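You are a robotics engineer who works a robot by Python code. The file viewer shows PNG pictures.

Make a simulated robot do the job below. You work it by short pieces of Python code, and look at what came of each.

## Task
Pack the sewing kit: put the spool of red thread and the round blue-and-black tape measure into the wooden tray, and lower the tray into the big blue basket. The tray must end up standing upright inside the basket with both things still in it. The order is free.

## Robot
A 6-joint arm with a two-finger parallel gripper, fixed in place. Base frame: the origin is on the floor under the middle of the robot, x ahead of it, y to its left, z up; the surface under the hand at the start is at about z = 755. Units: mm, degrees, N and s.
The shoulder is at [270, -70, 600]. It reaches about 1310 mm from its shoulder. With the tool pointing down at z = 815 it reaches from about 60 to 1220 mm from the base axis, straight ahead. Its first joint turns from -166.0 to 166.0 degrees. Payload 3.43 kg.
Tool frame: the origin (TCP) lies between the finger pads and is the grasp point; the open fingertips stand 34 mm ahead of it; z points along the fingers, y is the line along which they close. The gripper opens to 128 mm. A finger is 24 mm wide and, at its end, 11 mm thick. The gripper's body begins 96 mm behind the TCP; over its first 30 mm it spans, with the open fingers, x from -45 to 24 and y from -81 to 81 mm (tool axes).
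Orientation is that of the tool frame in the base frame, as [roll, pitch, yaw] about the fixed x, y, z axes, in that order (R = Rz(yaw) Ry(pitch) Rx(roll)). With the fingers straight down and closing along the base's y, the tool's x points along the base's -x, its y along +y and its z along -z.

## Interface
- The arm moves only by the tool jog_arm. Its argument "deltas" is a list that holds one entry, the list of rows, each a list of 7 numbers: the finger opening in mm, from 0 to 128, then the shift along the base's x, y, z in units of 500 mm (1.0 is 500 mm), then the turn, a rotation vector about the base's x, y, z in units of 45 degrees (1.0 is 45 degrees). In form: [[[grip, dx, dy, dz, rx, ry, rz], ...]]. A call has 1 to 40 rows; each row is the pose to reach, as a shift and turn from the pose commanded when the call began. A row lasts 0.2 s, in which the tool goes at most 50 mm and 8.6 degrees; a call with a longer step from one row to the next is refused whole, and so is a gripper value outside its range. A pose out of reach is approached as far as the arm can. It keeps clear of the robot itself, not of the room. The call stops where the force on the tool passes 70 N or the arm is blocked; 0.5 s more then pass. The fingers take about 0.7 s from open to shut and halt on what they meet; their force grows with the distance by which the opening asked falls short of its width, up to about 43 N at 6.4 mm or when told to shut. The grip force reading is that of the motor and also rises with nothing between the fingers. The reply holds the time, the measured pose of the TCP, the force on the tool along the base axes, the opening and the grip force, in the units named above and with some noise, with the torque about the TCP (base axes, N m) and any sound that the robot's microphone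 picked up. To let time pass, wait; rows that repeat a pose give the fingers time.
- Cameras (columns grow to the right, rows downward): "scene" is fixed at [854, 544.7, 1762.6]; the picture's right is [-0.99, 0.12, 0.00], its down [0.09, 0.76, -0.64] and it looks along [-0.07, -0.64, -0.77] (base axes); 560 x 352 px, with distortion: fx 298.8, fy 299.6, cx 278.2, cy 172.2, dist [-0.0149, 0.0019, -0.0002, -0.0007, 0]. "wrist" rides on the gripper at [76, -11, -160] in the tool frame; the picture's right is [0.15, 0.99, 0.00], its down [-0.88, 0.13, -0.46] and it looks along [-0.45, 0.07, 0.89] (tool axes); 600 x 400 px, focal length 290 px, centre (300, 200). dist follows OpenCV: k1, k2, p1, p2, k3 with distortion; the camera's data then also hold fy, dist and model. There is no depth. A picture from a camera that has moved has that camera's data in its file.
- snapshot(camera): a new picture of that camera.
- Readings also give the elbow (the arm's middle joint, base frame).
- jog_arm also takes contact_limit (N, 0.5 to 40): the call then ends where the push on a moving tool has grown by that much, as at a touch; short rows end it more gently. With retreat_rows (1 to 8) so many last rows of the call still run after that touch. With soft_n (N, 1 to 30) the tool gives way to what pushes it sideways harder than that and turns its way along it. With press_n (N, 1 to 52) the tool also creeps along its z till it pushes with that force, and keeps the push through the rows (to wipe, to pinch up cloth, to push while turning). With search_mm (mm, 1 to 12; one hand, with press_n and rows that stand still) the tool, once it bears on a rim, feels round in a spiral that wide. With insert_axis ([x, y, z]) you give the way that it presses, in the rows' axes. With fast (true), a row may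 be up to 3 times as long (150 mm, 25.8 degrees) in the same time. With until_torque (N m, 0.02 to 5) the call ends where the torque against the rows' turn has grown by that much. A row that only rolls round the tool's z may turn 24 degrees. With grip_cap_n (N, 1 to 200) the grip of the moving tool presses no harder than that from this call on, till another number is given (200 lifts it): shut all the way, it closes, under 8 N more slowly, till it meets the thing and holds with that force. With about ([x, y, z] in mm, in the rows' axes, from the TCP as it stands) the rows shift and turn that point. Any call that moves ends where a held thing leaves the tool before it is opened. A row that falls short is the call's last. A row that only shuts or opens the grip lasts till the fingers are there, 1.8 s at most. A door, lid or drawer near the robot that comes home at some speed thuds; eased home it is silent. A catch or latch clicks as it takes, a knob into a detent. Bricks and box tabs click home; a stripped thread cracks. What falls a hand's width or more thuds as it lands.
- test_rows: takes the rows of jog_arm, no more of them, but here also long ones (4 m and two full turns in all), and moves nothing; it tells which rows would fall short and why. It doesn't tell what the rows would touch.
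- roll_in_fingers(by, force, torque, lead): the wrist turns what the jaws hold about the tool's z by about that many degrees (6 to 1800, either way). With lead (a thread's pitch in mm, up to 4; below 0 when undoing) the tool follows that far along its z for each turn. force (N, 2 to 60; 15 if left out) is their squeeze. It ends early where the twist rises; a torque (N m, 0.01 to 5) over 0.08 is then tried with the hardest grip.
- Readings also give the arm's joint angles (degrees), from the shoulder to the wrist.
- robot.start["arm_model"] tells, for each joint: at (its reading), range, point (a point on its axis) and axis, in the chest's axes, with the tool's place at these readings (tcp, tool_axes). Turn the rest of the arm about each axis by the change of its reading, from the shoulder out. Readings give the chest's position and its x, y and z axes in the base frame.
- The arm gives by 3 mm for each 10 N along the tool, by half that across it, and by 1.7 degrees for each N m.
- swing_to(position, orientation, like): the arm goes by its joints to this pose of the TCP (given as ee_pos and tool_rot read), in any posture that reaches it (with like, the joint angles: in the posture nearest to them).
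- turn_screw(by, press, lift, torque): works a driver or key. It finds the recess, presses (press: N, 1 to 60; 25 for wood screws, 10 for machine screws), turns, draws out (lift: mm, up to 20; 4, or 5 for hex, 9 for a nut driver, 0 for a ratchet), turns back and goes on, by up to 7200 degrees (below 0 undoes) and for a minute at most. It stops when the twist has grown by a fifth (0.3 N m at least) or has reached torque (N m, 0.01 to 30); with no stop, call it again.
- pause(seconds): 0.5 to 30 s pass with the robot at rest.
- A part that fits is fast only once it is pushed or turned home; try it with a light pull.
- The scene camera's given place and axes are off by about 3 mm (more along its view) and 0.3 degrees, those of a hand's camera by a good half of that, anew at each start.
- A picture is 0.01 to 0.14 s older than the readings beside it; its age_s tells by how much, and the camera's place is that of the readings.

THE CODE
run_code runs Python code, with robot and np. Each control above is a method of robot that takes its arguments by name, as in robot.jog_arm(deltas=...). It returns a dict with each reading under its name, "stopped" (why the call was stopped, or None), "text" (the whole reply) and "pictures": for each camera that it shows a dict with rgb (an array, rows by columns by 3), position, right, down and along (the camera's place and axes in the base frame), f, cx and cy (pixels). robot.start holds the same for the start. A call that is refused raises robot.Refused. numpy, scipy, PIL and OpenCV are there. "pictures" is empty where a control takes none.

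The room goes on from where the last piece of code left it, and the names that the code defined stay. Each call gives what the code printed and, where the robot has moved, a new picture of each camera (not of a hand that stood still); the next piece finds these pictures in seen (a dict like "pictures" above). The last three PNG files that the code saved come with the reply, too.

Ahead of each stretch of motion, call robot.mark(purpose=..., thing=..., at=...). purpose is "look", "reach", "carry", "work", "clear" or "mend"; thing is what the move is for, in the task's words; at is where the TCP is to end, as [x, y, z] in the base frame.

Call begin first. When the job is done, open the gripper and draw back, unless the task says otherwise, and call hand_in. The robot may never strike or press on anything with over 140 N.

Request:
begin()

```text
The code runs in /workdir/runs/start0.
t: 0.0
ee_pos: [664.9, -68.9, 926.1]
tool_rot: [180.0, -0.1, -180.0]
wrist_force: [0.5, 0.6, -0.2]
ft_torque: [-0.01, -0.02, -0.01]
grip_width: 128.0
grip_force: 0.1
joint angles: [-0.2, -14.1, 0.0, 107.8, 0.0, 86.3, 0.2]
elbow: [175.6, -68.0, 1167.3]
chest position: [271.1, -1.3, 598.9]
chest axes: [[1.0, 0.0, -0.0013], [0.0, 1.0, 0.0007], [0.0013, -0.0007, 1.0]]
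at 0 s; pictures: scene, wrist
```

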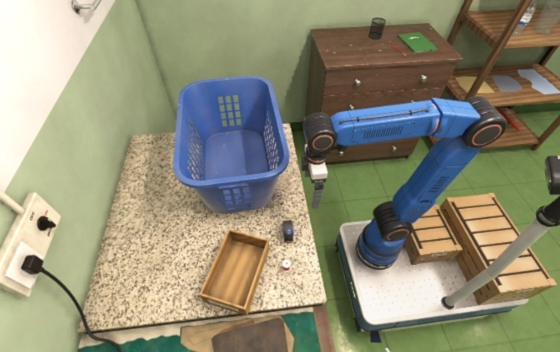

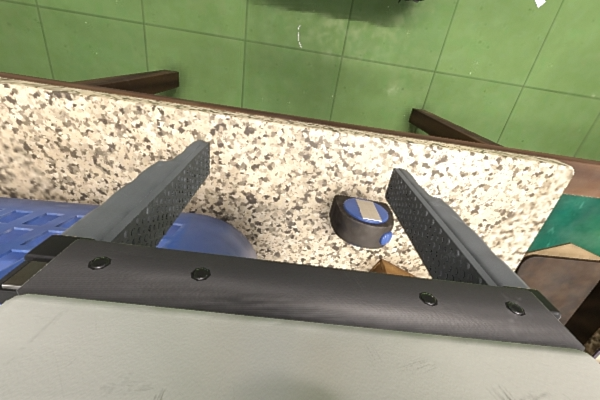

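```python
import cv2
from PIL import Image
S=robot.start
print({k:(v if k not in('pictures',) else None) for k,v in S.items()})
for n,p in S['pictures'].items():
    print(n,{k:v for k,v in p.items() if k!='rgb'})
sc=S['pictures']['scene']; wr=S['pictures']['wrist']
def crop(p,x0,y0,x1,y1,s,name,grid=True):
    im=p['rgb'][y0:y1,x0:x1]
    im=cv2.resize(np.ascontiguousarray(im),None,fx=s,fy=s,interpolation=cv2.INTER_CUBIC)
    if grid:
        for x in range((x0+9)//10*10,x1,10):
            X=int((x-x0+.5)*s); cv2.line(im,(X,0),(X,6),(255,255,0),1)
            if x%20==0: cv2.putText(im,str(x),(X-12,18),0,0.4,(255,0,0),1)
        for y in range((y0+9)//10*10,y1,10):
            Y=int((y-y0+.5)*s); cv2.line(im,(0,Y),(6,Y),(255,255,0),1)
            if y%20==0: cv2.putText(im,str(y),(8,Y+4),0,0.4,(255,0,0),1)
    Image.fromarray(im).save(name)
crop(sc,180,200,330,330,7,'a.png')
crop(sc,160,60,340,230,6,'b.png')
crop(wr,280,140,460,300,6,'c.png')
```

```text
{'stopped': None, 'text': 't: 0.0\nee_pos: [664.9, -68.9, 926.1]\ntool_rot: [180.0, -0.1, -180.0]\nwrist_force: [0.5, 0.6, -0.2]\nft_torque: [-0.01, -0.02, -0.01]\ngrip_width: 128.0\ngrip_force: 0.1\njoint angles: [-0.2, -14.1, 0.0, 107.8, 0.0, 86.3, 0.2]\nelbow: [175.6, -68.0, 1167.3]\nchest position: [271.1, -1.3, 598.9]\nchest axes: [[1.0, 0.0, -0.0013], [0.0, 1.0, 0.0007], [0.0013, -0.0007, 1.0]]', 't': 0.0, 'ee_pos': [664.9, -68.9, 926.1], 'tool_rot': [180.0, -0.1, -180.0], 'wrist_force': [0.5, 0.6, -0.2], 'ft_torque': [-0.01, -0.02, -0.01], 'grip_width': 128.0, 'grip_force': 0.1, 'joint angles': [-0.2, -14.1, 0.0, 107.8, 0.0, 86.3, 0.2], 'elbow': [175.6, -68.0, 1167.3], 'chest position': [271.1, -1.3, 598.9], 'chest axes': [[1.0, 0.0, -0.0013], [0.0, 1.0, 0.0007], [0.0013, -0.0007, 1.0]], 'pictures': None, 'arm_model':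 {'at': [-0.19, -14.1, 0.0, 107.77, 0.0, 86.31, 0.19], 'range': [[-164.0, 164.0], [-84.0, 118.0], [0.0, 0.0], [2.0, 147.0], [-164.0, 164.0], [-115.0, 115.0], [-172.0, 172.0]], 'point': [[-0.6, -69.7, -163.4], [-0.8, -69.6, 1.6], [-42.8, -69.6, 168.1], [-97.4, -69.5, 567.6], [61.2, -68.9, 602.6], [392.1, -67.9, 581.7], [392.2, -67.9, 511.7]], 'axis': [[0.0013, -0.0007, -1.0], [-0.0032, 1.0, -0.0007], [0.0, 0.0, 0.0], [-0.0032, 1.0, -0.0007], [0.998, 0.0032, -0.0629], [-0.0032, 1.0, -0.0008], [0.0015, -0.0008, -1.0]], 'slides': [False, False, False, False, False, False, False], 'tcp': [392.5, -68.1, 330.7], 'tool_axes': [[-1.0, 0.0, -0.0015], [0.0, 1.0, -0.0008], [0.0015, -0.0008, -1.0]]}}
scene {'position': array([ 854. ,  544.7, 1762.6]), 'right': array([-0.9933,  0.116 ,  0.    ]), 'down': array([ 0.0891,  0.7633, -0.6398]), 'along': array([-0.0742, -0.6355, -0.7685]), 'f': 298.8, 'cx': 278.2, 'cy': 172.2, 'fy': 299.6, 'dist': array([-0.0149,  0.0019, -0.0002, -0.0007,  0.    ]), 'model': 'radial', 'age_s': 0.03}
wrist {'position': array([ 590.4,  -81.8, 1086.8]), 'right': array([-1.473e-01,  9.891e-01,  1.000e-04]), 'down': array([0.8805, 0.1311, 0.4555]), 'along': array([ 0.4506,  0.0672, -0.8902]), 'f': 290.2, 'cx': 300.0, 'cy': 200.0, 'age_s': 0.037}
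at 0 s; pictures: a.png, b.png, c.png
```

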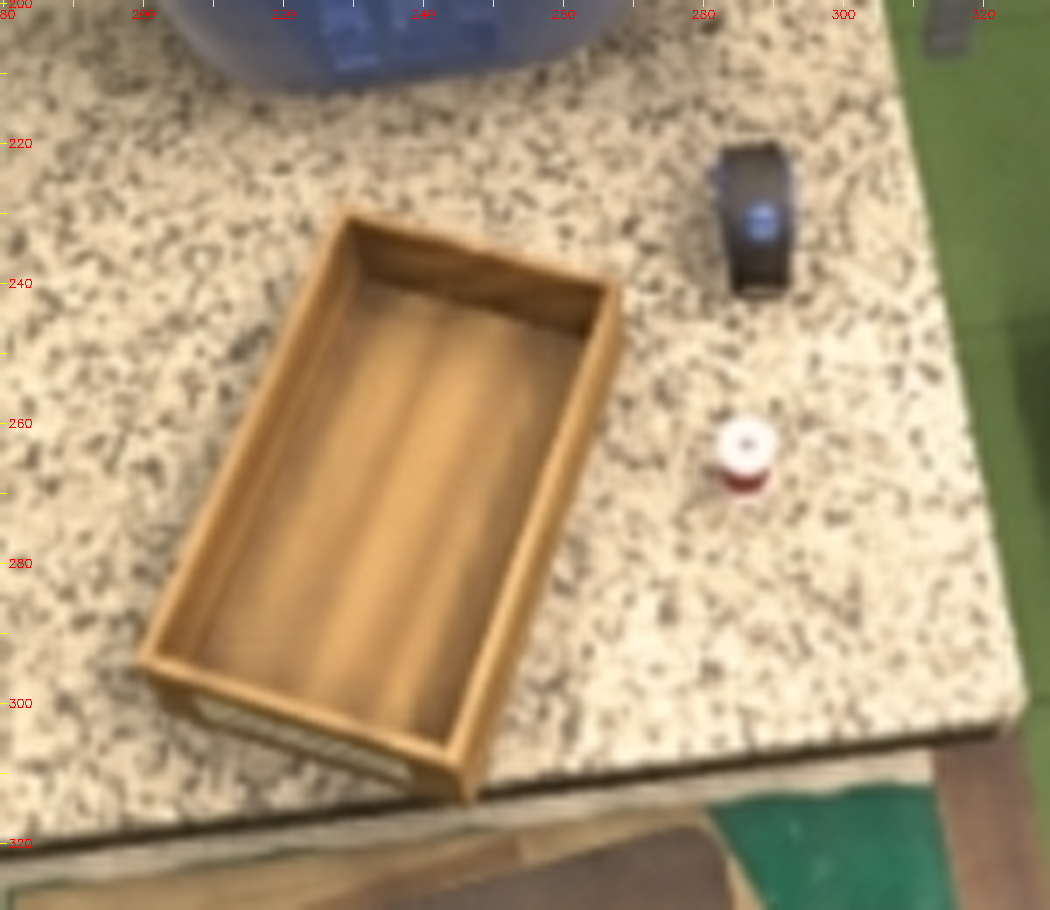

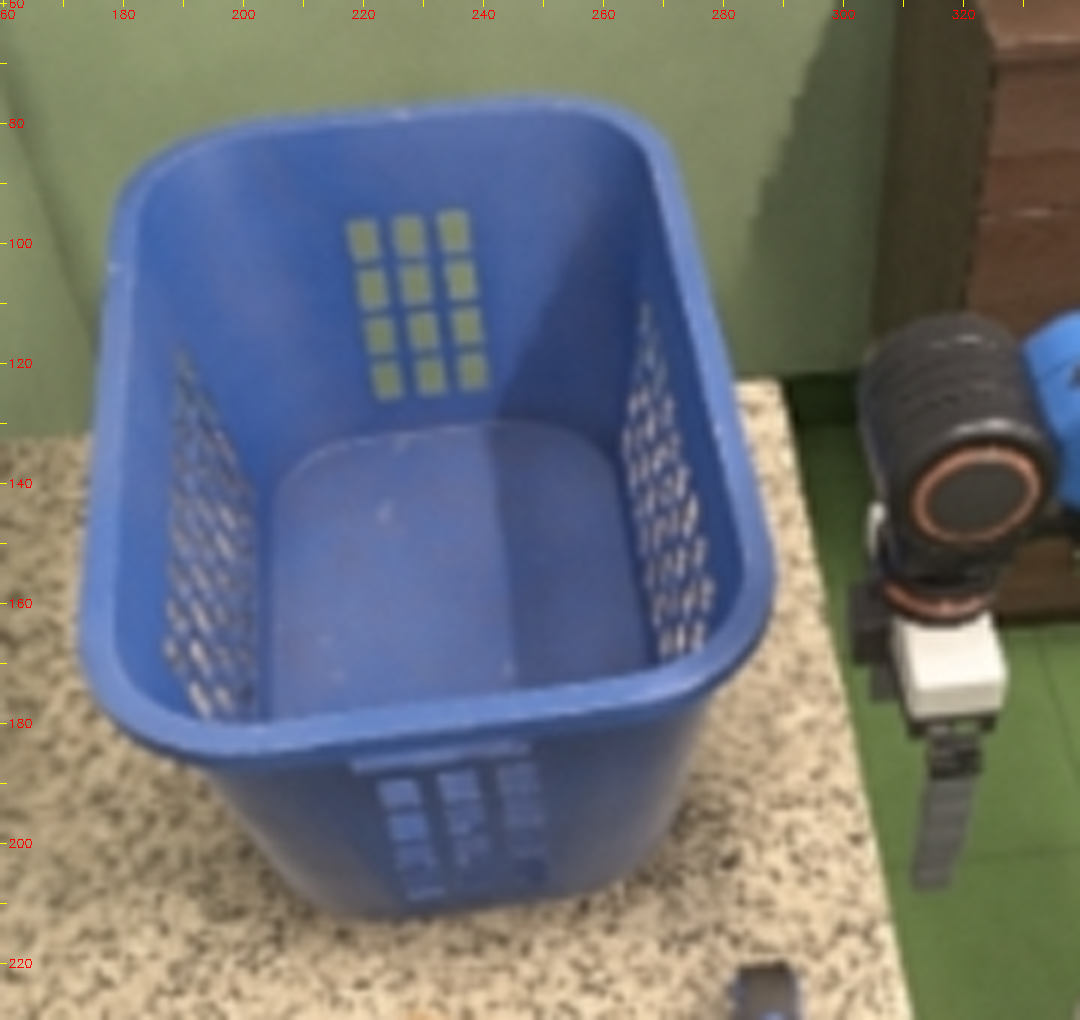

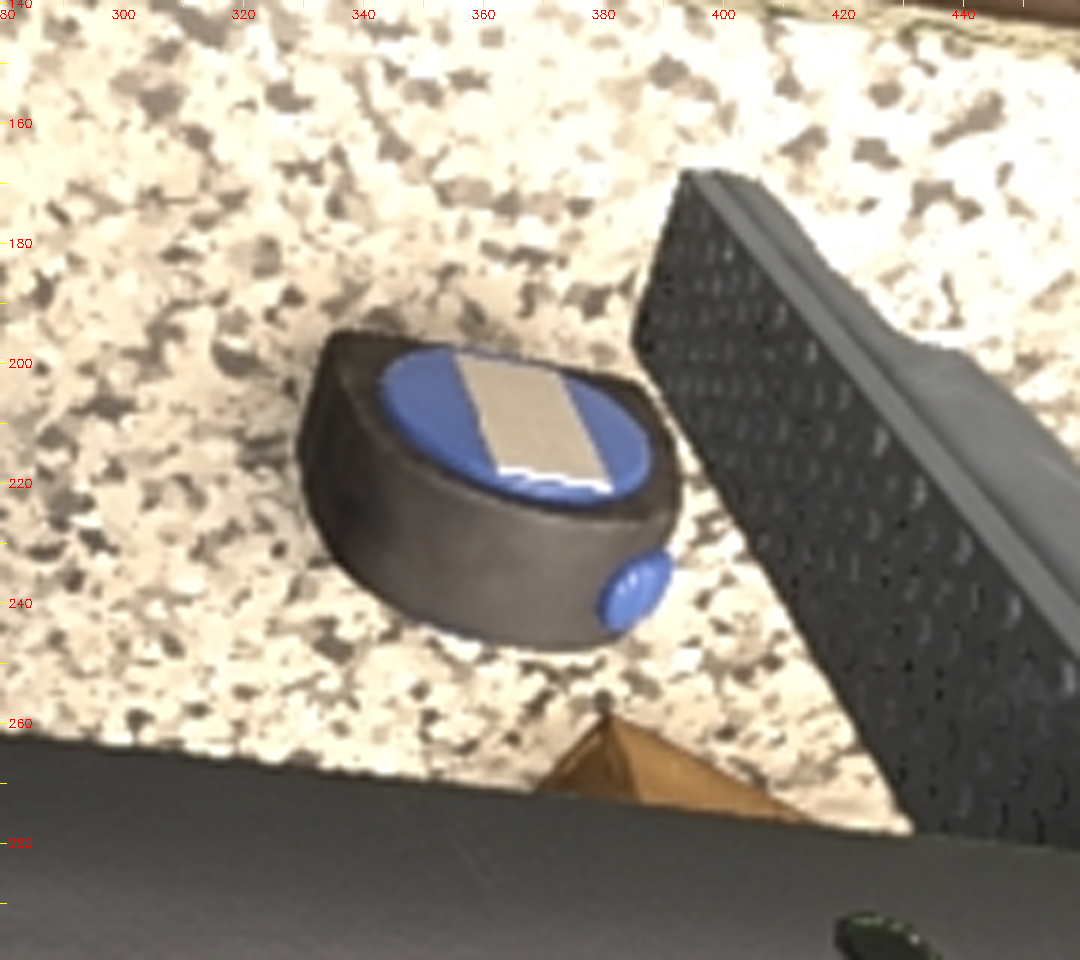

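```python
def ray(p,u,v):
    fy=p.get('fy',p['f'])
    if 'dist' in p:
        K=np.array([[p['f'],0,p['cx']],[0,fy,p['cy']],[0,0,1.]])
        x,y=cv2.undistortPoints(np.array([[[u,v]]],float),K,np.array(p['dist'],float))[0,0]
    else:
        x,y=(u-p['cx'])/p['f'],(v-p['cy'])/fy
    d=np.array(p['along'])+x*np.array(p['right'])+y*np.array(p['down'])
    return np.array(p['position'],float),d/np.linalg.norm(d)
def onz(p,u,v,z):
    o,d=ray(p,u,v); return o+d*(z-o[2])/d[2]
def proj(p,X):
    X=np.atleast_2d(np.array(X,float))-p['position']
    x=X@p['right'];y=X@p['down'];z=X@p['along']
    x=x/z;y=y/z
    if 'dist' in p:
        k1,k2,p1,p2,k3=p['dist'];r2=x*x+y*y;s=1+k1*r2+k2*r2*r2
        x,y=x*s+2*p1*x*y+p2*(r2+2*x*x),y*s+p1*(r2+2*y*y)+2*p2*x*y
    return np.c_[p['cx']+p['f']*x,p['cy']+p.get('fy',p['f'])*y]
def tri(*obs):
    A=np.zeros((3,3));b=np.zeros(3);R=[]
    for p,u,v in obs:
        o,d=ray(p,u,v);M=np.eye(3)-np.outer(d,d);A+=M;b+=M@o;R.append((o,M))
    X=np.linalg.solve(A,b)
    return X,[round(float(np.linalg.norm(M@(X-o))),1) for o,M in R]
np.set_printoptions(precision=1,suppress=True)
print('button',tri((sc,288.2,231),(wr,385.5,238)))
print('tray corner',tri((sc,268,239.7),(wr,381,258)))
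print('table corner',tri((sc,325.5,301.5),(wr,572,165)))
for z in (805,815,825):
    print(z,[onz(sc,u,v,z) for u,v in [(228.3,229),(268.3,239.7),(245.5,309),(199.3,294)]])
print('tray bottom',onz(sc,246.5,314,755),onz(sc,205,300.5,755))
print('spool top',[onz(sc,286,263,z) for z in (785,795,805)],'bottom edge',onz(sc,286,271,755))
print('table',[onz(sc,u,v,755) for u,v in [(289,123),(326,301),(180,318.5),(134,134),(80,331)]])
print('table w',[onz(wr,u,v,755) for u,v in [(0,78),(300,122),(560,160),(530,240)]])
for z in (950,1000,1050):
    print(z,[onz(sc,u,v,z) for u,v in [(226,77),(233,183),(175.5,128),(280,120)]])
print('basket floor',[onz(sc,u,v,760) for u,v in [(232,131),(204,160),(265,155),(238,211)]])
```

```text
button (array([758.5,  38.1, 820.9]), [0.9, 0.9])
tray corner (array([823.4,  52.6, 784.4]), [11.9, 11.9])
table corner (array([665.2, 267.4, 749.1]), [1.2, 1.2])
805 [array([970.9,  -4.1, 805. ]), array([831.8,  54.5, 805. ]), array([922.1, 275.4, 805. ]), array([1063.4,  214.6,  805. ])]
815 [array([969.7,   1.6, 815. ]), array([832. ,  59.6, 815. ]), array([921.4, 278.2, 815. ]), array([1061.2,  218.1,  815. ])]
825 [array([968.5,   7.3, 825. ]), array([832.2,  64.8, 825. ]), array([920.7, 281.1, 825. ]), array([1059. ,  221.5,  825. ])]
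tray bottom [923.2 276.7 755. ] [1054.9  220.3  755. ]
spool top [array([779.7, 137.7, 785. ]), array([780.4, 141.9, 795. ]), array([781.2, 146.1, 805. ])] bottom edge [781.2 153.7 755. ]
table [array([ 664.5, -604.6,  755. ]), array([665.5, 267.3, 755. ]), array([1130.7,  266.2,  755. ]), array([1433.5, -613.3,  755. ]), array([1432.6,  268.4,  755. ])]
table w [array([ 661.8, -391.7,  755. ]), array([660.5, -71.3, 755. ]), array([659.1, 243.9, 755. ]), array([773. , 266.8, 755. ])]
950 [array([ 956.4, -748.1,  950. ]), array([935.4, -97.4, 950. ]), array([1160.8, -405.6,  950. ]), array([ 735.6, -405. ,  950. ])]
1000 [array([ 950.1, -668.5, 1000. ]), array([ 930.4,  -57.9, 1000. ]), array([1141.9, -347.1, 1000. ]), array([ 742.9, -346.6, 1000. ])]
1050 [array([ 943.8, -589. , 1050. ]), array([ 925.4,  -18.4, 1050. ]), array([1123. , -288.6, 1050. ]), array([ 750.2, -288.1, 1050. ])]
basket floor [array([ 952.9, -572.7,  760. ]), array([1082.1, -394.4,  760. ]), array([ 805.4, -393.1,  760. ]), array([ 937.6, -105.6,  760. ])]
at 0 s; pictures: none, as the robot has not moved
```

```python
for z in (750,755):
    print('tape near bottom edge',onz(wr,335,194.5,z),onz(wr,386,203,z),'tray bottom corner',onz(wr,381,258,z))
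def onx(p,u,v,x):
    o,d=ray(p,u,v); return o+d*(x-o[0])/d[0]
for x in (738,742):
    print('disc',[onx(wr,u,v,x) for u,v in [(342.5,204),(388,215),(372,223.5),(356,197),(376,226),(365,210)]])
print('far top', [onz(wr,372,247.5,z) for z in (820,825)],[onz(wr,376,226,z) for z in (820,825)])
print('scene tape',[onz(sc,u,v,z) for u,v,z in [(283,220.5,812),(290.5,219.7,812),(284,242,755),(292,241.3,755)]])
crop(sc,290,80,510,260,5,'a.png')
crop(sc,270,210,305,280,14,'b.png')
crop(wr,0,170,280,300,4,'c.png')
```

```text
tape near bottom edge [746.3 -12.9 750. ] [748.7  55.8 750. ] tray bottom corner [837.1  73.9 750. ]
tape near bottom edge [744.  -13.9 755. ] [746.3  53.7 755. ] tray bottom corner [833.5  71.6 755. ]
disc [array([738. , -10.2, 791.1]), array([738. ,  40.5, 803.5]), array([738. ,  16.5, 827.3]), array([738. ,   9.9, 767. ]), array([738. ,  19.8, 831.4]), array([738. ,  14.8, 798.7])]
disc [array([742. ,  -8.3, 783.1]), array([742. ,  43.8, 795.8]), array([742. ,  19.2, 820.3]), array([742. ,  12.4, 758.4]), array([742. ,  22.6, 824.5]), array([742. ,  17.4, 790.8])]
far top [array([773. ,  27.5, 820. ]), array([769.6,  25.4, 825. ])] [array([744.6,  24.4, 820. ]), array([741.7,  22.4, 825. ])]
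scene tape [array([771.3, -12. , 812. ]), array([743.6, -12.2, 812. ]), array([774.1,  44.9, 755. ]), array([744.5,  45.5, 755. ])]
at 0 s; pictures: a.png, b.png, c.png
```

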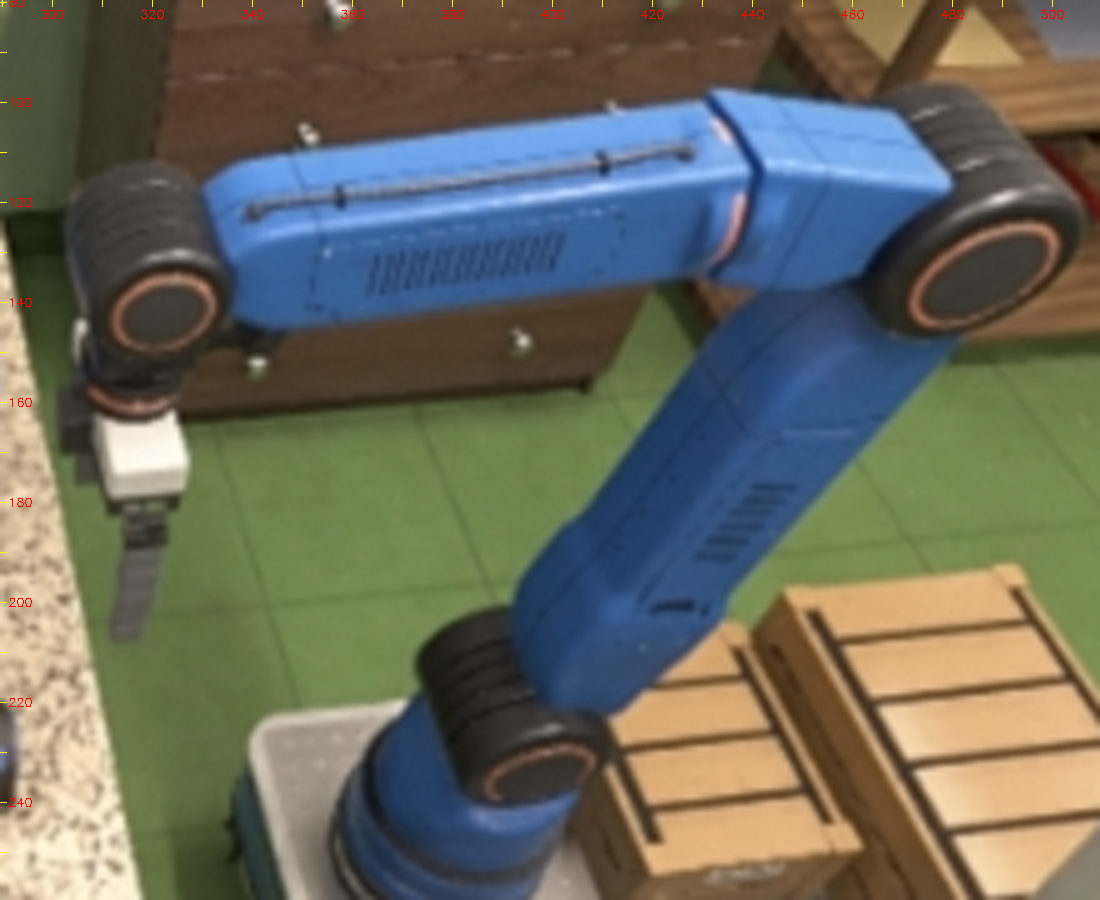

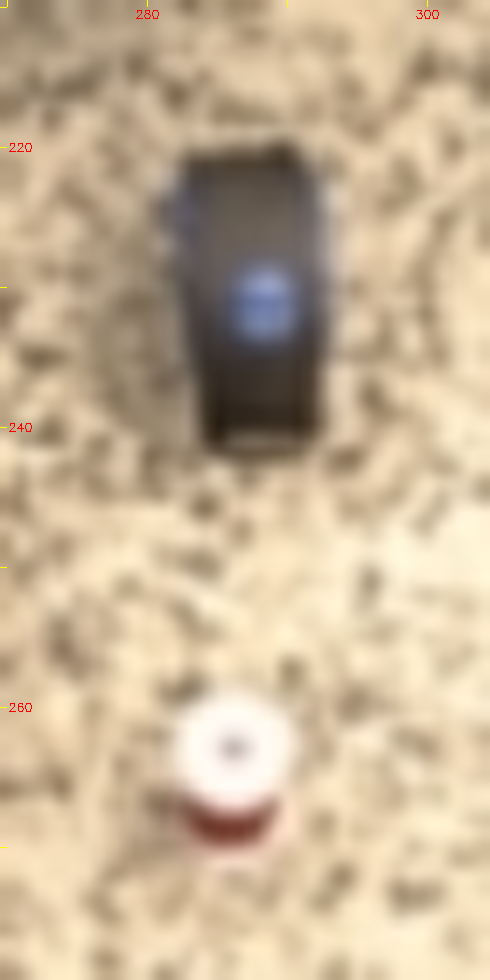

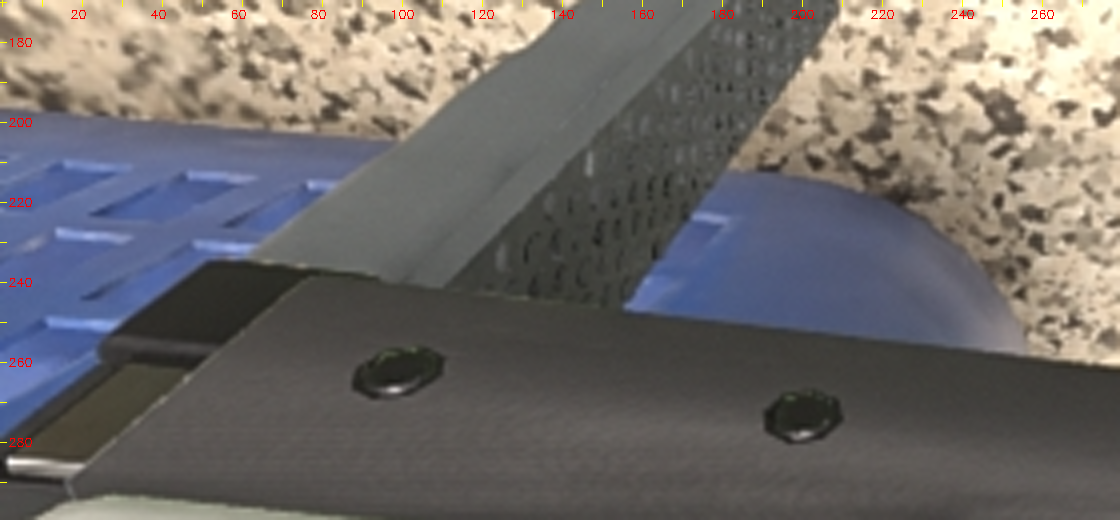

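```python
from scipy.optimize import least_squares
from scipy.spatial.transform import Rotation as Rot, Slerp
print('base outline (wrist)',[onz(wr,u,v,755) for u,v in [(0,197),(95,204),(185,212),(220,220)]])
def c2p(X,Y,x0,y0,s): return (x0+X/s-.5,y0+Y/s-.5)
rim_o=[(400,103),(540,95),(610,103),(660,135),(690,220),(735,390),(768,530),(772,590),(745,655),(700,690),(108,260),(95,440),(80,620),(88,690),(120,190),(160,148),(240,120)]
rim_top_front=[(560,706),(400,730),(260,753),(190,748),(130,722)]
rim_i=[(400,122),(540,113),(610,125),(645,165),(680,300),(715,440),(742,560),(735,620),(690,660),(560,686),(400,708),(260,724),(180,715),(125,675),(112,620),(120,440),(132,260),(145,195),(190,158),(260,138)]
def sdrr(P,q):
    cx,cy,th,a,b,r=q;c,s=np.cos(th),np.sin(th)
    d=np.atleast_2d(P)[:,:2]-[cx,cy];L=np.abs(np.c_[d@[c,s],d@[-s,c]])-[a-r,b-r]
    return np.linalg.norm(np.maximum(L,0),axis=1)+np.minimum(L.max(1),0)-r
def fitrr(pts,z):
    P=np.array([onz(sc,*c2p(X,Y,160,60,6),z) for X,Y in pts])
    r=least_squares(lambda q:sdrr(P,q),[940,-340,0,190,290,90]);return r.x,np.abs(r.fun).max()
for z in (1000,1020,1040):
    q,e=fitrr(rim_o+rim_top_front,z);qi,ei=fitrr(rim_i,z);print(z,q,np.degrees(q[2]),e,qi,ei)
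fl=[(272,700),(272,560),(278,490),(310,455),(400,430),(500,420),(570,432),(612,470),(630,550),(648,650)]
print([onz(sc,*c2p(X,Y,160,60,6),762) for X,Y in fl])
print([onz(sc,*c2p(X,Y,160,60,6),755) for X,Y in [(330,912),(400,917),(480,908),(560,897),(620,875)]])
# wrist housing and forearm size
for X in [(664,-69,1180),(664,-69+60,1180),(664,-9,1135),(664+45,-9,1180),(664,-129,1225),(450,-29,1155),(450,-109,1235),(450,-29,1235),(590,-82,1087),(710,-69,1030),(665,12,1022)]:
    print(X,proj(sc,X))
```

```text
base outline (wrist) [array([ 810.5, -436.5,  755. ]), array([ 803.1, -318.2,  755. ]), array([ 798.1, -203.4,  755. ]), array([ 803.6, -157.7,  755. ])]
1000 [ 942.  -367.8    0.   199.9  300.3   98.3] 2.7061313419634714 4.907491374098228 [ 942.7 -363.7    0.1  181.7  279.2   83.3] 2.918495129976421
1020 [ 939.7 -343.9    0.   194.7  292.5   95.7] 2.706128068411398 4.778782596425202 [ 940.4 -339.8    0.1  176.9  271.9   81.1] 2.8419504545038308
1040 [ 937.4 -320.     0.   189.4  284.6   93.1] 2.706130670785643 4.650081978959534 [ 938.1 -316.     0.1  172.1  264.6   78.9] 2.7654140991209033
[array([1074.2, -297.4,  762. ]), array([1079.7, -436.9,  762. ]), array([1078.1, -513.6,  762. ]), array([1053.8, -551.3,  762. ]), array([ 981.3, -572.7,  762. ]), array([ 899.3, -575.2,  762. ]), array([ 843., -554.,  762.]), array([ 812.4, -505.5,  762. ]), array([ 805.7, -415.6,  762. ]), array([ 801.4, -313. ,  762. ])]
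[array([1030.5, -117.2,  755. ]), array([ 984.7, -108. ,  755. ]), array([ 932.1, -108.9,  755. ]), array([ 879.1, -111.4,  755. ]), array([ 838.1, -124.1,  755. ])]
(664, -69, 1180) [[319.4 132.6]]
(664, -9, 1180) [[323.9 147.6]]
(664, -9, 1135) [[322.  158.8]]
(709, -9, 1180) [[307.6 149. ]]
(664, -129, 1225) [[316.8 106.7]]
(450, -29, 1155) [[393.9 142.7]]
(450, -109, 1235) [[392.1 102.9]]
(450, -29, 1235) [[402.7 121.3]]
(590, -82, 1087) [[338.6 150. ]]
(710, -69, 1030) [[300.5 168.3]]
(665, 12, 1022) [[319.  188.6]]
at 0 s; pictures: none, as the robot has not moved
```

```python
AM=S['arm_model'];CP=np.array(S['chest position']);CA=np.array(S['chest axes']).T
def fk(q):
    T=np.eye(4);Ts=[]
    for i in range(7):
        a=np.array(AM['axis'][i]);p=np.array(AM['point'][i]);M=np.eye(4)
        if np.linalg.norm(a)>0:
            R=Rot.from_rotvec(a/np.linalg.norm(a)*np.radians(q[i]-AM['at'][i])).as_matrix();M[:3,:3]=R;M[:3,3]=p-R@p
        T=T@M;Ts.append(T)
    f=lambda T,p:CP+CA@(T[:3,:3]@np.array(p)+T[:3,3])
    return f(T,AM['tcp']),CA@T[:3,:3]@np.array(AM['tool_axes']).T,Ts,f
def ik(p,R,q0):
    idx=[0,1,3,4,5,6]
    def res(x):
        q=np.zeros(7);q[idx]=x;P,Q,_,_=fk(q)
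        return np.r_[P-p,Rot.from_matrix(Q@R.as_matrix().T).as_rotvec()*300]
    r=least_squares(res,np.array(q0,float)[idx]);q=np.zeros(7);q[idx]=r.x;return q
R0=Rot.from_matrix(np.diag([-1.,1,-1]))
def ori(yaw,lean=0):  # yaw from start; lean>0 tips the wrist toward the camera side
    return Rot.from_euler('z',yaw,degrees=True)*Rot.from_euler('y',-lean,degrees=True)*R0
def box(x,y,z,n=5): return np.array(np.meshgrid(np.linspace(*x,n),np.linspace(*y,n),np.linspace(*z,n))).reshape(3,-1).T
HAND=np.r_[box((-47,30),(-83,83),(-185,-96)),box((30,100),(-50,35),(-185,-140))]
ang=np.linspace(0,2*np.pi,16,endpoint=False)
WR=np.array([[392+44*np.cos(a),-68+y,582+44*np.sin(a)] for a in ang for y in(-50,0,50)])
FA=np.array([[392-s,-68+y,582+s*0.063+z] for s in np.linspace(40,400,25) for y in(-40,0,40) for z in(-42,42)])
BK=dict(c=(940,-341),th=np.radians(2.7),top=1020.)
def basket_pts():
    P=[];c,s=np.cos(BK['th']),np.sin(BK['th'])
    rings=[(755+t*(BK['top']-755),137+t*40,233+t*39,75+t*6) for t in np.linspace(0,1,28)]+[(BK['top'],195,293,96),(BK['top']-15,195,293,96),(BK['top'],186,282,88)]
    for z,a,b,r in rings:
        L=[]
        for k,(sx,sy) in enumerate([(1,1),(-1,1),(-1,-1),(1,-1)]):
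            for t in np.linspace(k*np.pi/2,(k+1)*np.pi/2,16):L.append((sx*(a-r)+r*np.cos(t),sy*(b-r)+r*np.sin(t)))
        for t in np.linspace(-1,1,40):L+=[(a,t*(b-r)),(-a,t*(b-r)),(t*(a-r),b),(t*(a-r),-b)]
        P+=[(BK['c'][0]+c*x-s*y,BK['c'][1]+s*x+c*y,z) for x,y in L]
    return np.array(P)
from scipy.spatial import cKDTree
BT=cKDTree(basket_pts())
def clear(poses,q0,extra=None):
    out=[];q=q0
    for p,R,g in poses:
        q=ik(p,R,q);_,_,Ts,f=fk(q)
        F=box((-12,12),(-g/2-20,g/2+20),(-96,34))
        d=[BT.query(R.apply(np.r_[HAND,F])+p)[0].min(),BT.query([f(Ts[4],w) for w in WR])[0].min(),BT.query([f(Ts[4],w) for w in FA])[0].min()]
        if extra is not None:d.append(BT.query(R.apply(extra)+p)[0].min())
        out.append(d)
    return np.array(out),q
cmd=dict(p=np.array(S['ee_pos'],float),R=R0,g=128.)
last=S
def plan(wps,v=40.,w=7.5,blend=2,start=None):
    st=start or (cmd['p'],cmd['R'],cmd['g'])
    W=[st]+[(np.array(p,float),R,float(g)) for p,R,g in wps]
    T=[0]
    for a,b in zip(W,W[1:]):T.append(T[-1]+max(np.linalg.norm(b[0]-a[0])/v,np.degrees((b[1]*a[1].inv()).magnitude())/w,0.3))
    X=np.array([np.r_[p,(R*st[1].inv()).as_rotvec(),g] for p,R,g in W])
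    n=int(np.ceil(T[-1]+blend));out=[]
    for t in np.linspace(0,T[-1]+blend,n+1)[1:]:
        ts=np.linspace(t-blend,t,21);x=np.array([np.interp(ts,T,X[:,k]).mean() for k in range(7)])
        out.append((x[:3],Rot.from_rotvec(x[3:6])*st[1],x[6]))
    return out
def rows(poses):
    return [[[float(np.clip(g,0,128))]+[float(x) for x in (p-cmd['p'])/500]+[float(x) for x in np.degrees((R*cmd['R'].inv()).as_rotvec())/45] for p,R,g in poses]]
def go(poses,**kw):
    global last
    r=robot.jog_arm(deltas=rows(poses),**kw);last=r
    if r['stopped']:
        cmd.update(p=np.array(r['ee_pos'],float),R=Rot.from_euler('xyz',r['tool_rot'],degrees=True),g=poses[-1][2])
    else: cmd.update(p=poses[-1][0].copy(),R=poses[-1][1],g=poses[-1][2])
    print(r['text'],'\nstopped:',r['stopped'],'cmd',cmd['p']);return r
Rt=ori(-91,12);print(Rt.as_matrix()*10)
Gt=np.array([759,20,800.]);pre=Gt-Rt.apply([0,0,95])
P=plan([((690,15,918),ori(-45,6),105),(pre,Rt,80)])
d,q=clear(P,S['joint angles']);print(d,q)
d,q=clear([(Gt,Rt,80)],q);print(d,q)
print(robot.test_rows(deltas=rows(P))['text'])
for x in (895,985):
  for z in (810,820):
    print(x,z,clear([(np.array([x,-339,z]),ori(-87.3),10)],q))
```

```text
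[[ 0.2 10.  -0. ]
 [ 9.8 -0.2 -2.1]
 [-2.1  0.  -9.8]]
[[ 26.3 130.  165.1]
 [ 31.8 129.9 165.2]
 [ 41.4 130.6 166.1]
 [ 49.9 132.1 167.2]
 [ 59.2 134.5 168.9]
 [ 69.1 138.  171.1]
 [ 79.2 141.6 173. ]
 [ 82.  142.3 171.5]
 [ 81.2 139.8 166.4]
 [ 79.2 137.1 161.1]
 [ 75.6 134.9 156.3]
 [ 72.4 132.9 151.6]
 [ 69.8 130.9 147.4]
 [ 66.3 130.1 144.9]
 [ 65.1 129.7 143.9]] [-18.4  -1.7   0.  101.1 -11.4  84.7 110.8]
[[64.9 79.2 96.6]] [-16.3  -0.8   0.  111.1 -11.9  73.6 111.1]
every row is in reach
895 810 (array([[31.6, 78.5, 30.1]]), array([23.2, 15.5,  0. , 89. ,  0. , 75.5, 64.1]))
895 820 (array([[33.1, 82. , 37.6]]), array([23.2, 15.4,  0. , 88. ,  0. , 76.6, 64.1]))
985 810 (array([[31.5, 79.5, 39.2]]), array([20.6, 24.2,  0. , 76.1,  0. , 79.7, 66.7]))
985 820 (array([[33. , 82.5, 44.8]]), array([20.6, 24.1,  0. , 75.1,  0. , 80.8, 66.7]))
at 0 s; pictures: scene, wrist
```

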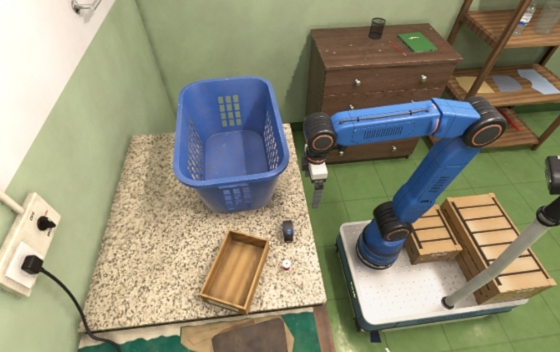

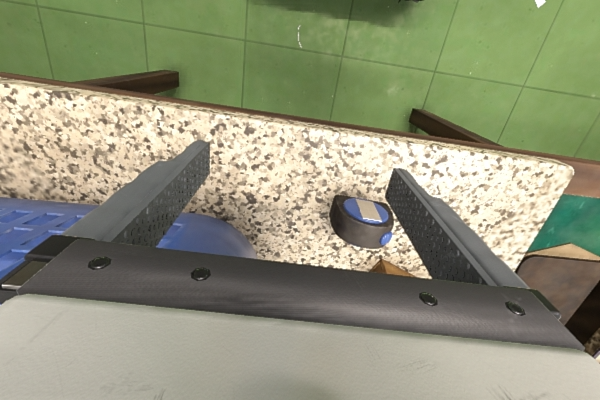

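```python
robot.mark(purpose='reach',thing='tape measure',at=[float(x) for x in Gt])
r=go(P)
```

```text
t: 3.5
ee_pos: [758.7, 40.1, 892.8]
tool_rot: [180.0, 12.2, 88.8]
wrist_force: [0.2, -0.1, 0.1]
ft_torque: [-0.02, -0.04, -0.01]
grip_width: 81.0
grip_force: 0.1
joint angles: [-18.6, -1.9, 0.0, 100.9, -11.6, 85.1, 111.1]
elbow: [296.0, -61.9, 1173.8]
joints allow a turn about the tool's z of: [60.0, -280.0]
chest position: [271.2, -1.1, 598.8]
chest axes: [[1.0, 0.0, -0.0015], [0.0, 1.0, 0.0003], [0.0015, -0.0003, 1.0]] 
stopped: None cmd [759.3  39.7 892.9]
at 4 s; pictures: scene, wrist
```

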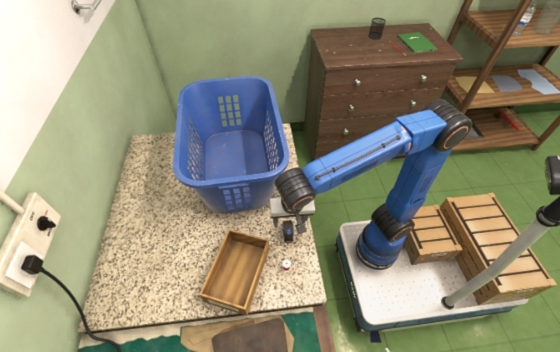

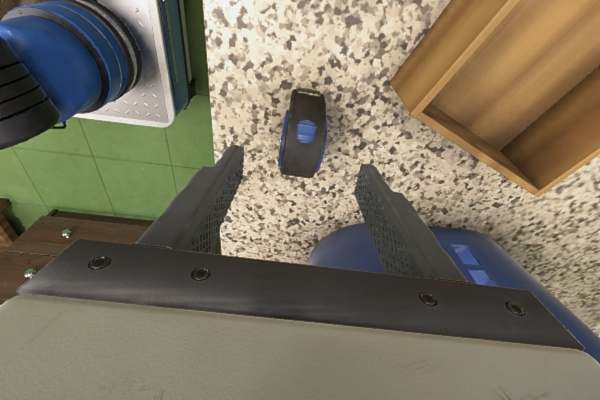

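```python
w1=seen['wrist'];s1=seen['scene']
crop(w1,250,70,360,190,8,'a.png')
crop(w1,380,0,600,210,5,'b.png')
print(tri((sc,288.2,231),(wr,385.5,238),(w1,306.5,130)))
```

```text
(array([760.4,  40.8, 817.1]), [5.0, 0.5, 5.3])
at 4 s; pictures: a.png, b.png
```

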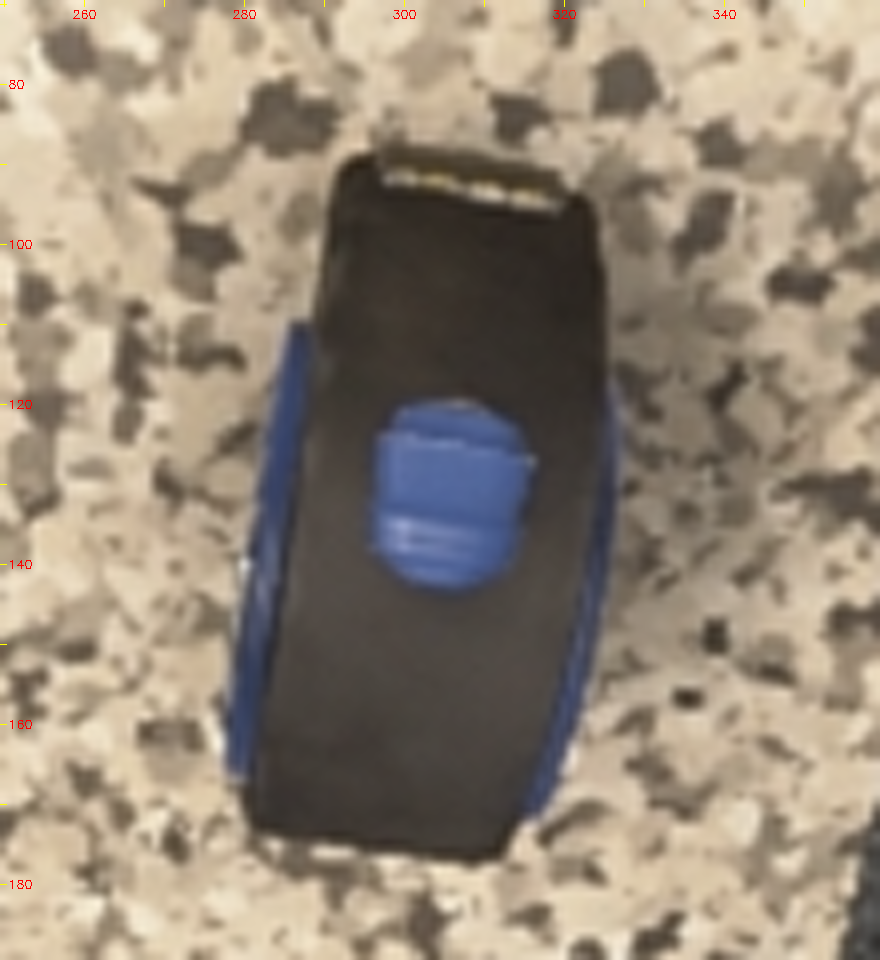

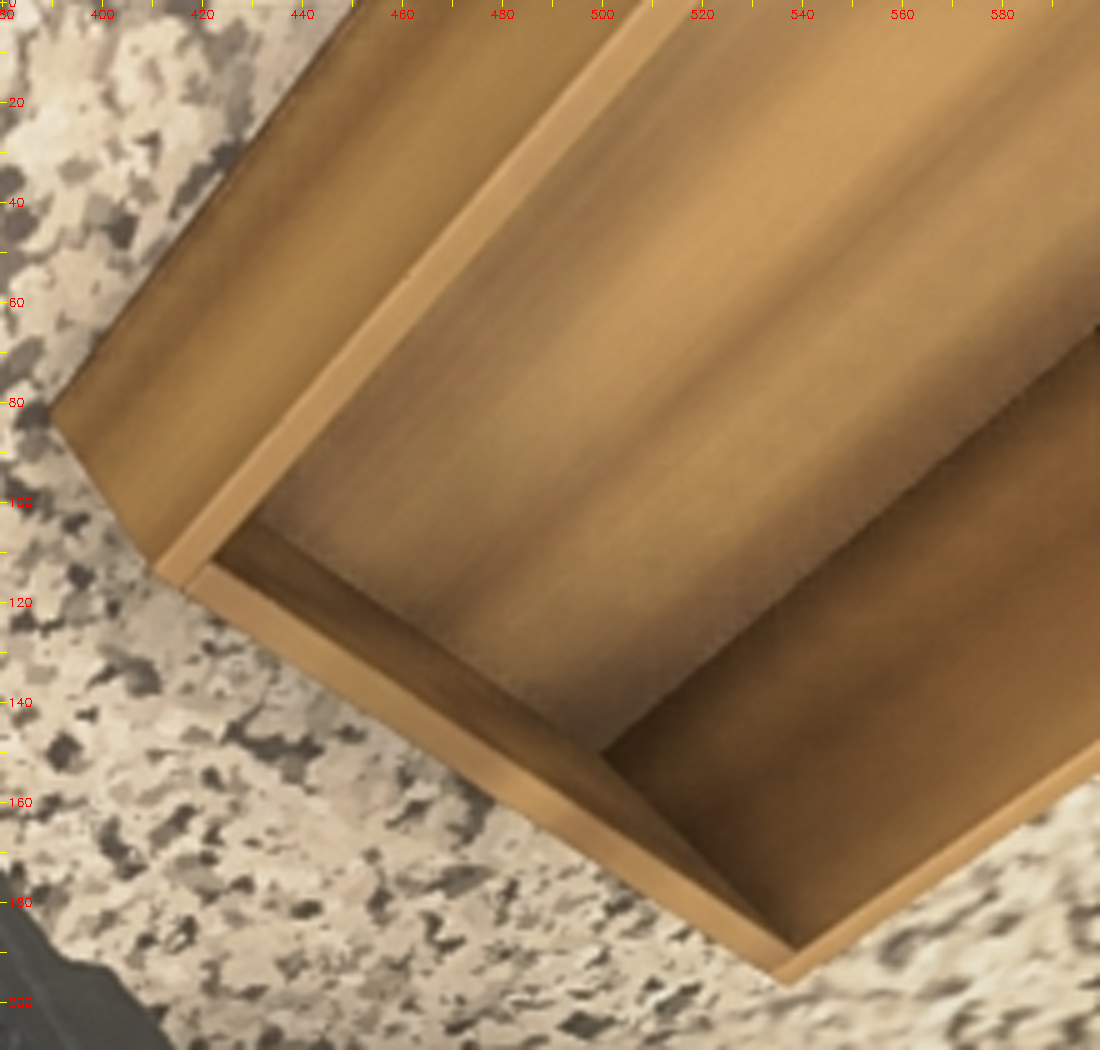

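```python
print('bottom corner',tri((wr,381,258),(w1,389,82)))
print('top corner A',tri((sc,268.3,239.7),(w1,409.5,113.5)))
print('top corner B',tri((sc,228.3,229),(w1,537.5,197)))
# table height by texture match between two wrist pictures
def ortho(p,z,xr,yr,res=1.):
    xs=np.arange(*xr,res);ys=np.arange(*yr,res);X,Y=np.meshgrid(xs,ys)
    uv=proj(p,np.c_[X.ravel(),Y.ravel(),np.full(X.size,z)]).astype(np.float32)
    return cv2.remap(np.ascontiguousarray(p['rgb']),uv[:,0].reshape(X.shape),uv[:,1].reshape(X.shape),cv2.INTER_CUBIC)
for z in range(746,764,3):
    a=ortho(wr,z,(670,735),(-70,30)).mean(2).astype(np.float32);b=ortho(w1,z,(680,725),(-60,20)).mean(2).astype(np.float32)
    m=cv2.matchTemplate(a,b,cv2.TM_CCOEFF_NORMED);_,mx,_,l=cv2.minMaxLoc(m);print(z,round(mx,2),l[0]-10,l[1]-10)
print('bottom',onz(w1,389,82,755),onz(w1,450,0,755))
for z in (815,820,825,830):print(z,onz(w1,409.5,113.5,z),onz(w1,537.5,197,z),onz(w1,507,0,z),onz(w1,421.5,111.5,z),onz(w1,539.5,189.5,z))
for z in (760,765):print('floor corner',onz(w1,500,150,z))
print('tape foot',onz(w1,291.5,89,756),onz(w1,324,94,756),'top',onz(w1,280.5,173,812),onz(w1,313,177,812),'button',onz(w1,306,131,820))
print('disc',onz(w1,286,110,790),onz(w1,277.7,167,800),onz(w1,326,118,790),onz(w1,317,171,800))
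```

```text
bottom corner (array([835.4,  73.5, 751.4]), [0.7, 0.7])
top corner A (array([831.5,  74.8, 837.3]), [3.5, 3.5])
top corner B (array([967.6,  15.9, 832.9]), [3.6, 3.6])
746 0.51 4 3
749 0.51 2 0
752 0.51 1 -2
755 0.5 -1 -4
758 0.47 -2 -6
761 0.47 -4 -9
bottom [833.8  74.8 755. ] [861.2 141.4 755. ]
815 [838.9  70.2 815. ] [985.    8.7 815. ] [871.6 147.6 815. ] [847.4  73.  815. ] [981.3  17.  815. ]
820 [836.9  72.  820. ] [979.7  11.9 820. ] [868.8 147.6 820. ] [845.1  74.7 820. ] [976.1  20.  820. ]
825 [834.8  73.8 825. ] [974.3  15.1 825. ] [866.  147.7 825. ] [842.9  76.5 825. ] [970.8  23.1 825. ]
830 [832.8  75.6 830. ] [969.   18.3 830. ] [863.3 147.7 830. ] [840.7  78.2 830. ] [965.5  26.1 830. ]
floor corner [967.6  25.1 760. ]
floor corner [963.7  27.4 765. ]
tape foot [745.1  56.7 756. ] [776.2  56.2 756. ] top [744.2  -1.6 812. ] [774.4  -1.6 812. ] button [761.3  46.9 820. ]
disc [742.9  49.6 790. ] [740.6  -3.3 800. ] [778.5  47.2 790. ] [778.4  -2.3 800. ]
at 4 s; pictures: none, as the robot has not moved
```

```python
Gt=np.array([760,21,799.])
P=plan([(Gt,Rt,72)],v=30)
P+=[(Gt,Rt,0.)]
r=go(P,grip_cap_n=28)
```

```text
t: 7.5
ee_pos: [759.5, 21.7, 799.7]
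tool_rot: [-179.7, 12.0, 89.1]
wrist_force: [-0.1, 0.3, -2.8]
ft_torque: [0.0, 0.0, 0.01]
grip_width: 31.7
grip_force: 26.2
joint angles: [-16.4, -0.7, 0.0, 110.9, -11.9, 74.0, 111.1]
elbow: [307.5, -58.0, 1174.0]
joints allow a turn about the tool's z of: [60.0, -280.0]
chest position: [271.3, -1.1, 598.8]
chest axes: [[1.0, 0.0, -0.0016], [0.0, 1.0, 0.0004], [0.0016, -0.0004, 1.0]] 
stopped: None cmd [760.  21. 799.]
at 8 s; pictures: scene, wrist
```

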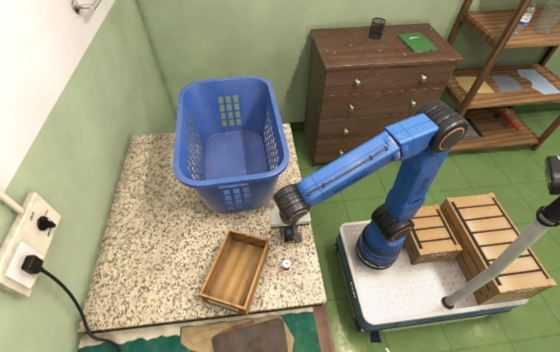

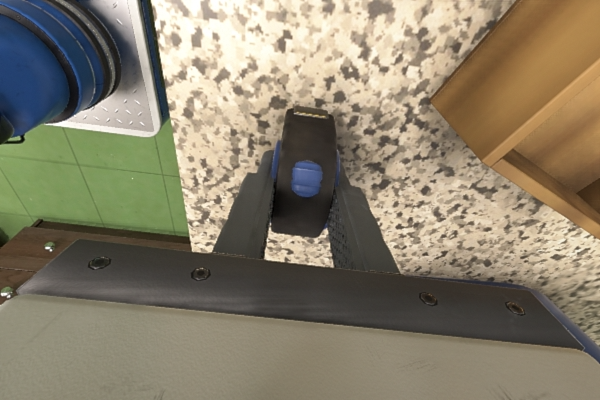

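```python
w2=seen['wrist']
print('top corner A',tri((w2,481.5,162),(w1,409.5,113.5),(sc,268.3,239.7)), onz(w2,481.5,162,828), onz(w2,431,101,752))
TU=np.array([0.388,0.922,0]);TV=np.array([0.922,-0.388,0]);TC=np.array([946.5,151,0])
Rp=ori(-113.3,12)
pl=TC-8*TU-4*TV
Z=lambda p,z:np.array([p[0],p[1],z],float)
P=plan([((764,36,914),ori(-93,12),0),(Z(pl,908),Rp,0),(Z(pl,819),Rp,0)],v=38)
d,q=clear(P,last['joint angles']);print(d.min(0))
assert d.min()>25
robot.mark(purpose='carry',thing='tape measure',at=[float(x) for x in Z(pl,807)])
r=go(P)
if not r['stopped']:
    r=go([(Z(pl,z),Rp,0.) for z in np.arange(816,800,-3.)],contact_limit=3)
```

```text
top corner A (array([831.7,  74.9, 835.8]), [1.5, 2.7, 4.2]) [836.9  72.7 828. ] [838.7  72.4 752. ]
[58.4 80.6 98.5]
t: 9.7
ee_pos: [855.4, 93.1, 914.5]
tool_rot: [179.9, 12.0, 76.2]
wrist_force: [0.2, 0.2, 0.3]
ft_torque: [0.04, -0.01, 0.01]
grip_width: 0.5
grip_force: 0.1
joint angles: [-19.8, 10.0, 0.0, 84.5, -10.1, 92.0, 123.9]
elbow: [403.4, -20.7, 1153.5]
joints allow a turn about the tool's z of: [40.0, -290.0]
chest position: [271.3, -1.0, 598.7]
chest axes: [[1.0, 0.0001, -0.0017], [-0.0001, 1.0, 0.0001], [0.0017, -0.0001, 1.0]]
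heard: thud
stopped in row 8: the held thing left the tool; the commanded pose is now the measured one 
stopped: stopped in row 8: the held thing left the tool; the commanded pose is now the measured one cmd [855.4  93.1 914.5]
at 10 s; pictures: scene, wrist
```

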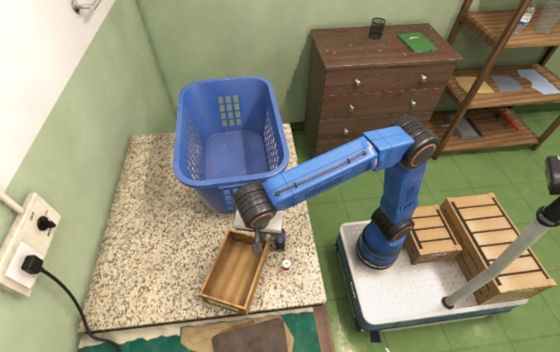

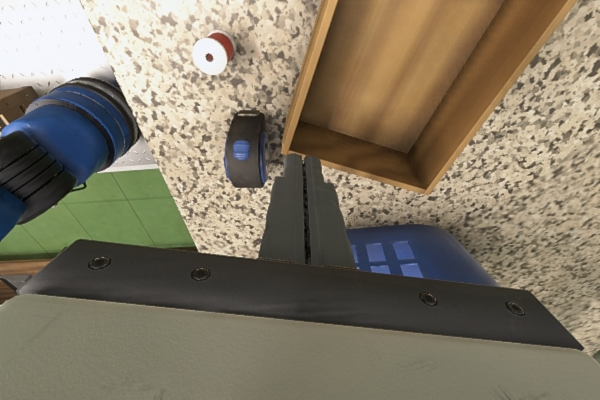

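```python
w3=seen['wrist'];s3=seen['scene']
crop(w3,180,20,330,200,6,'a.png')
crop(s3,180,200,330,330,7,'b.png')
crop(w2,220,90,400,270,6,'c.png')
for z in (828,833):print(z,'A',onz(w3,282,153,z),'B',onz(w3,428,194.5,z))
```

```text
828 A [835.7  72.3 828. ] B [971.6  15.1 828. ]
833 A [836.5  75.1 833. ] B [969.4  19.2 833. ]
at 10 s; pictures: a.png, b.png, c.png
```

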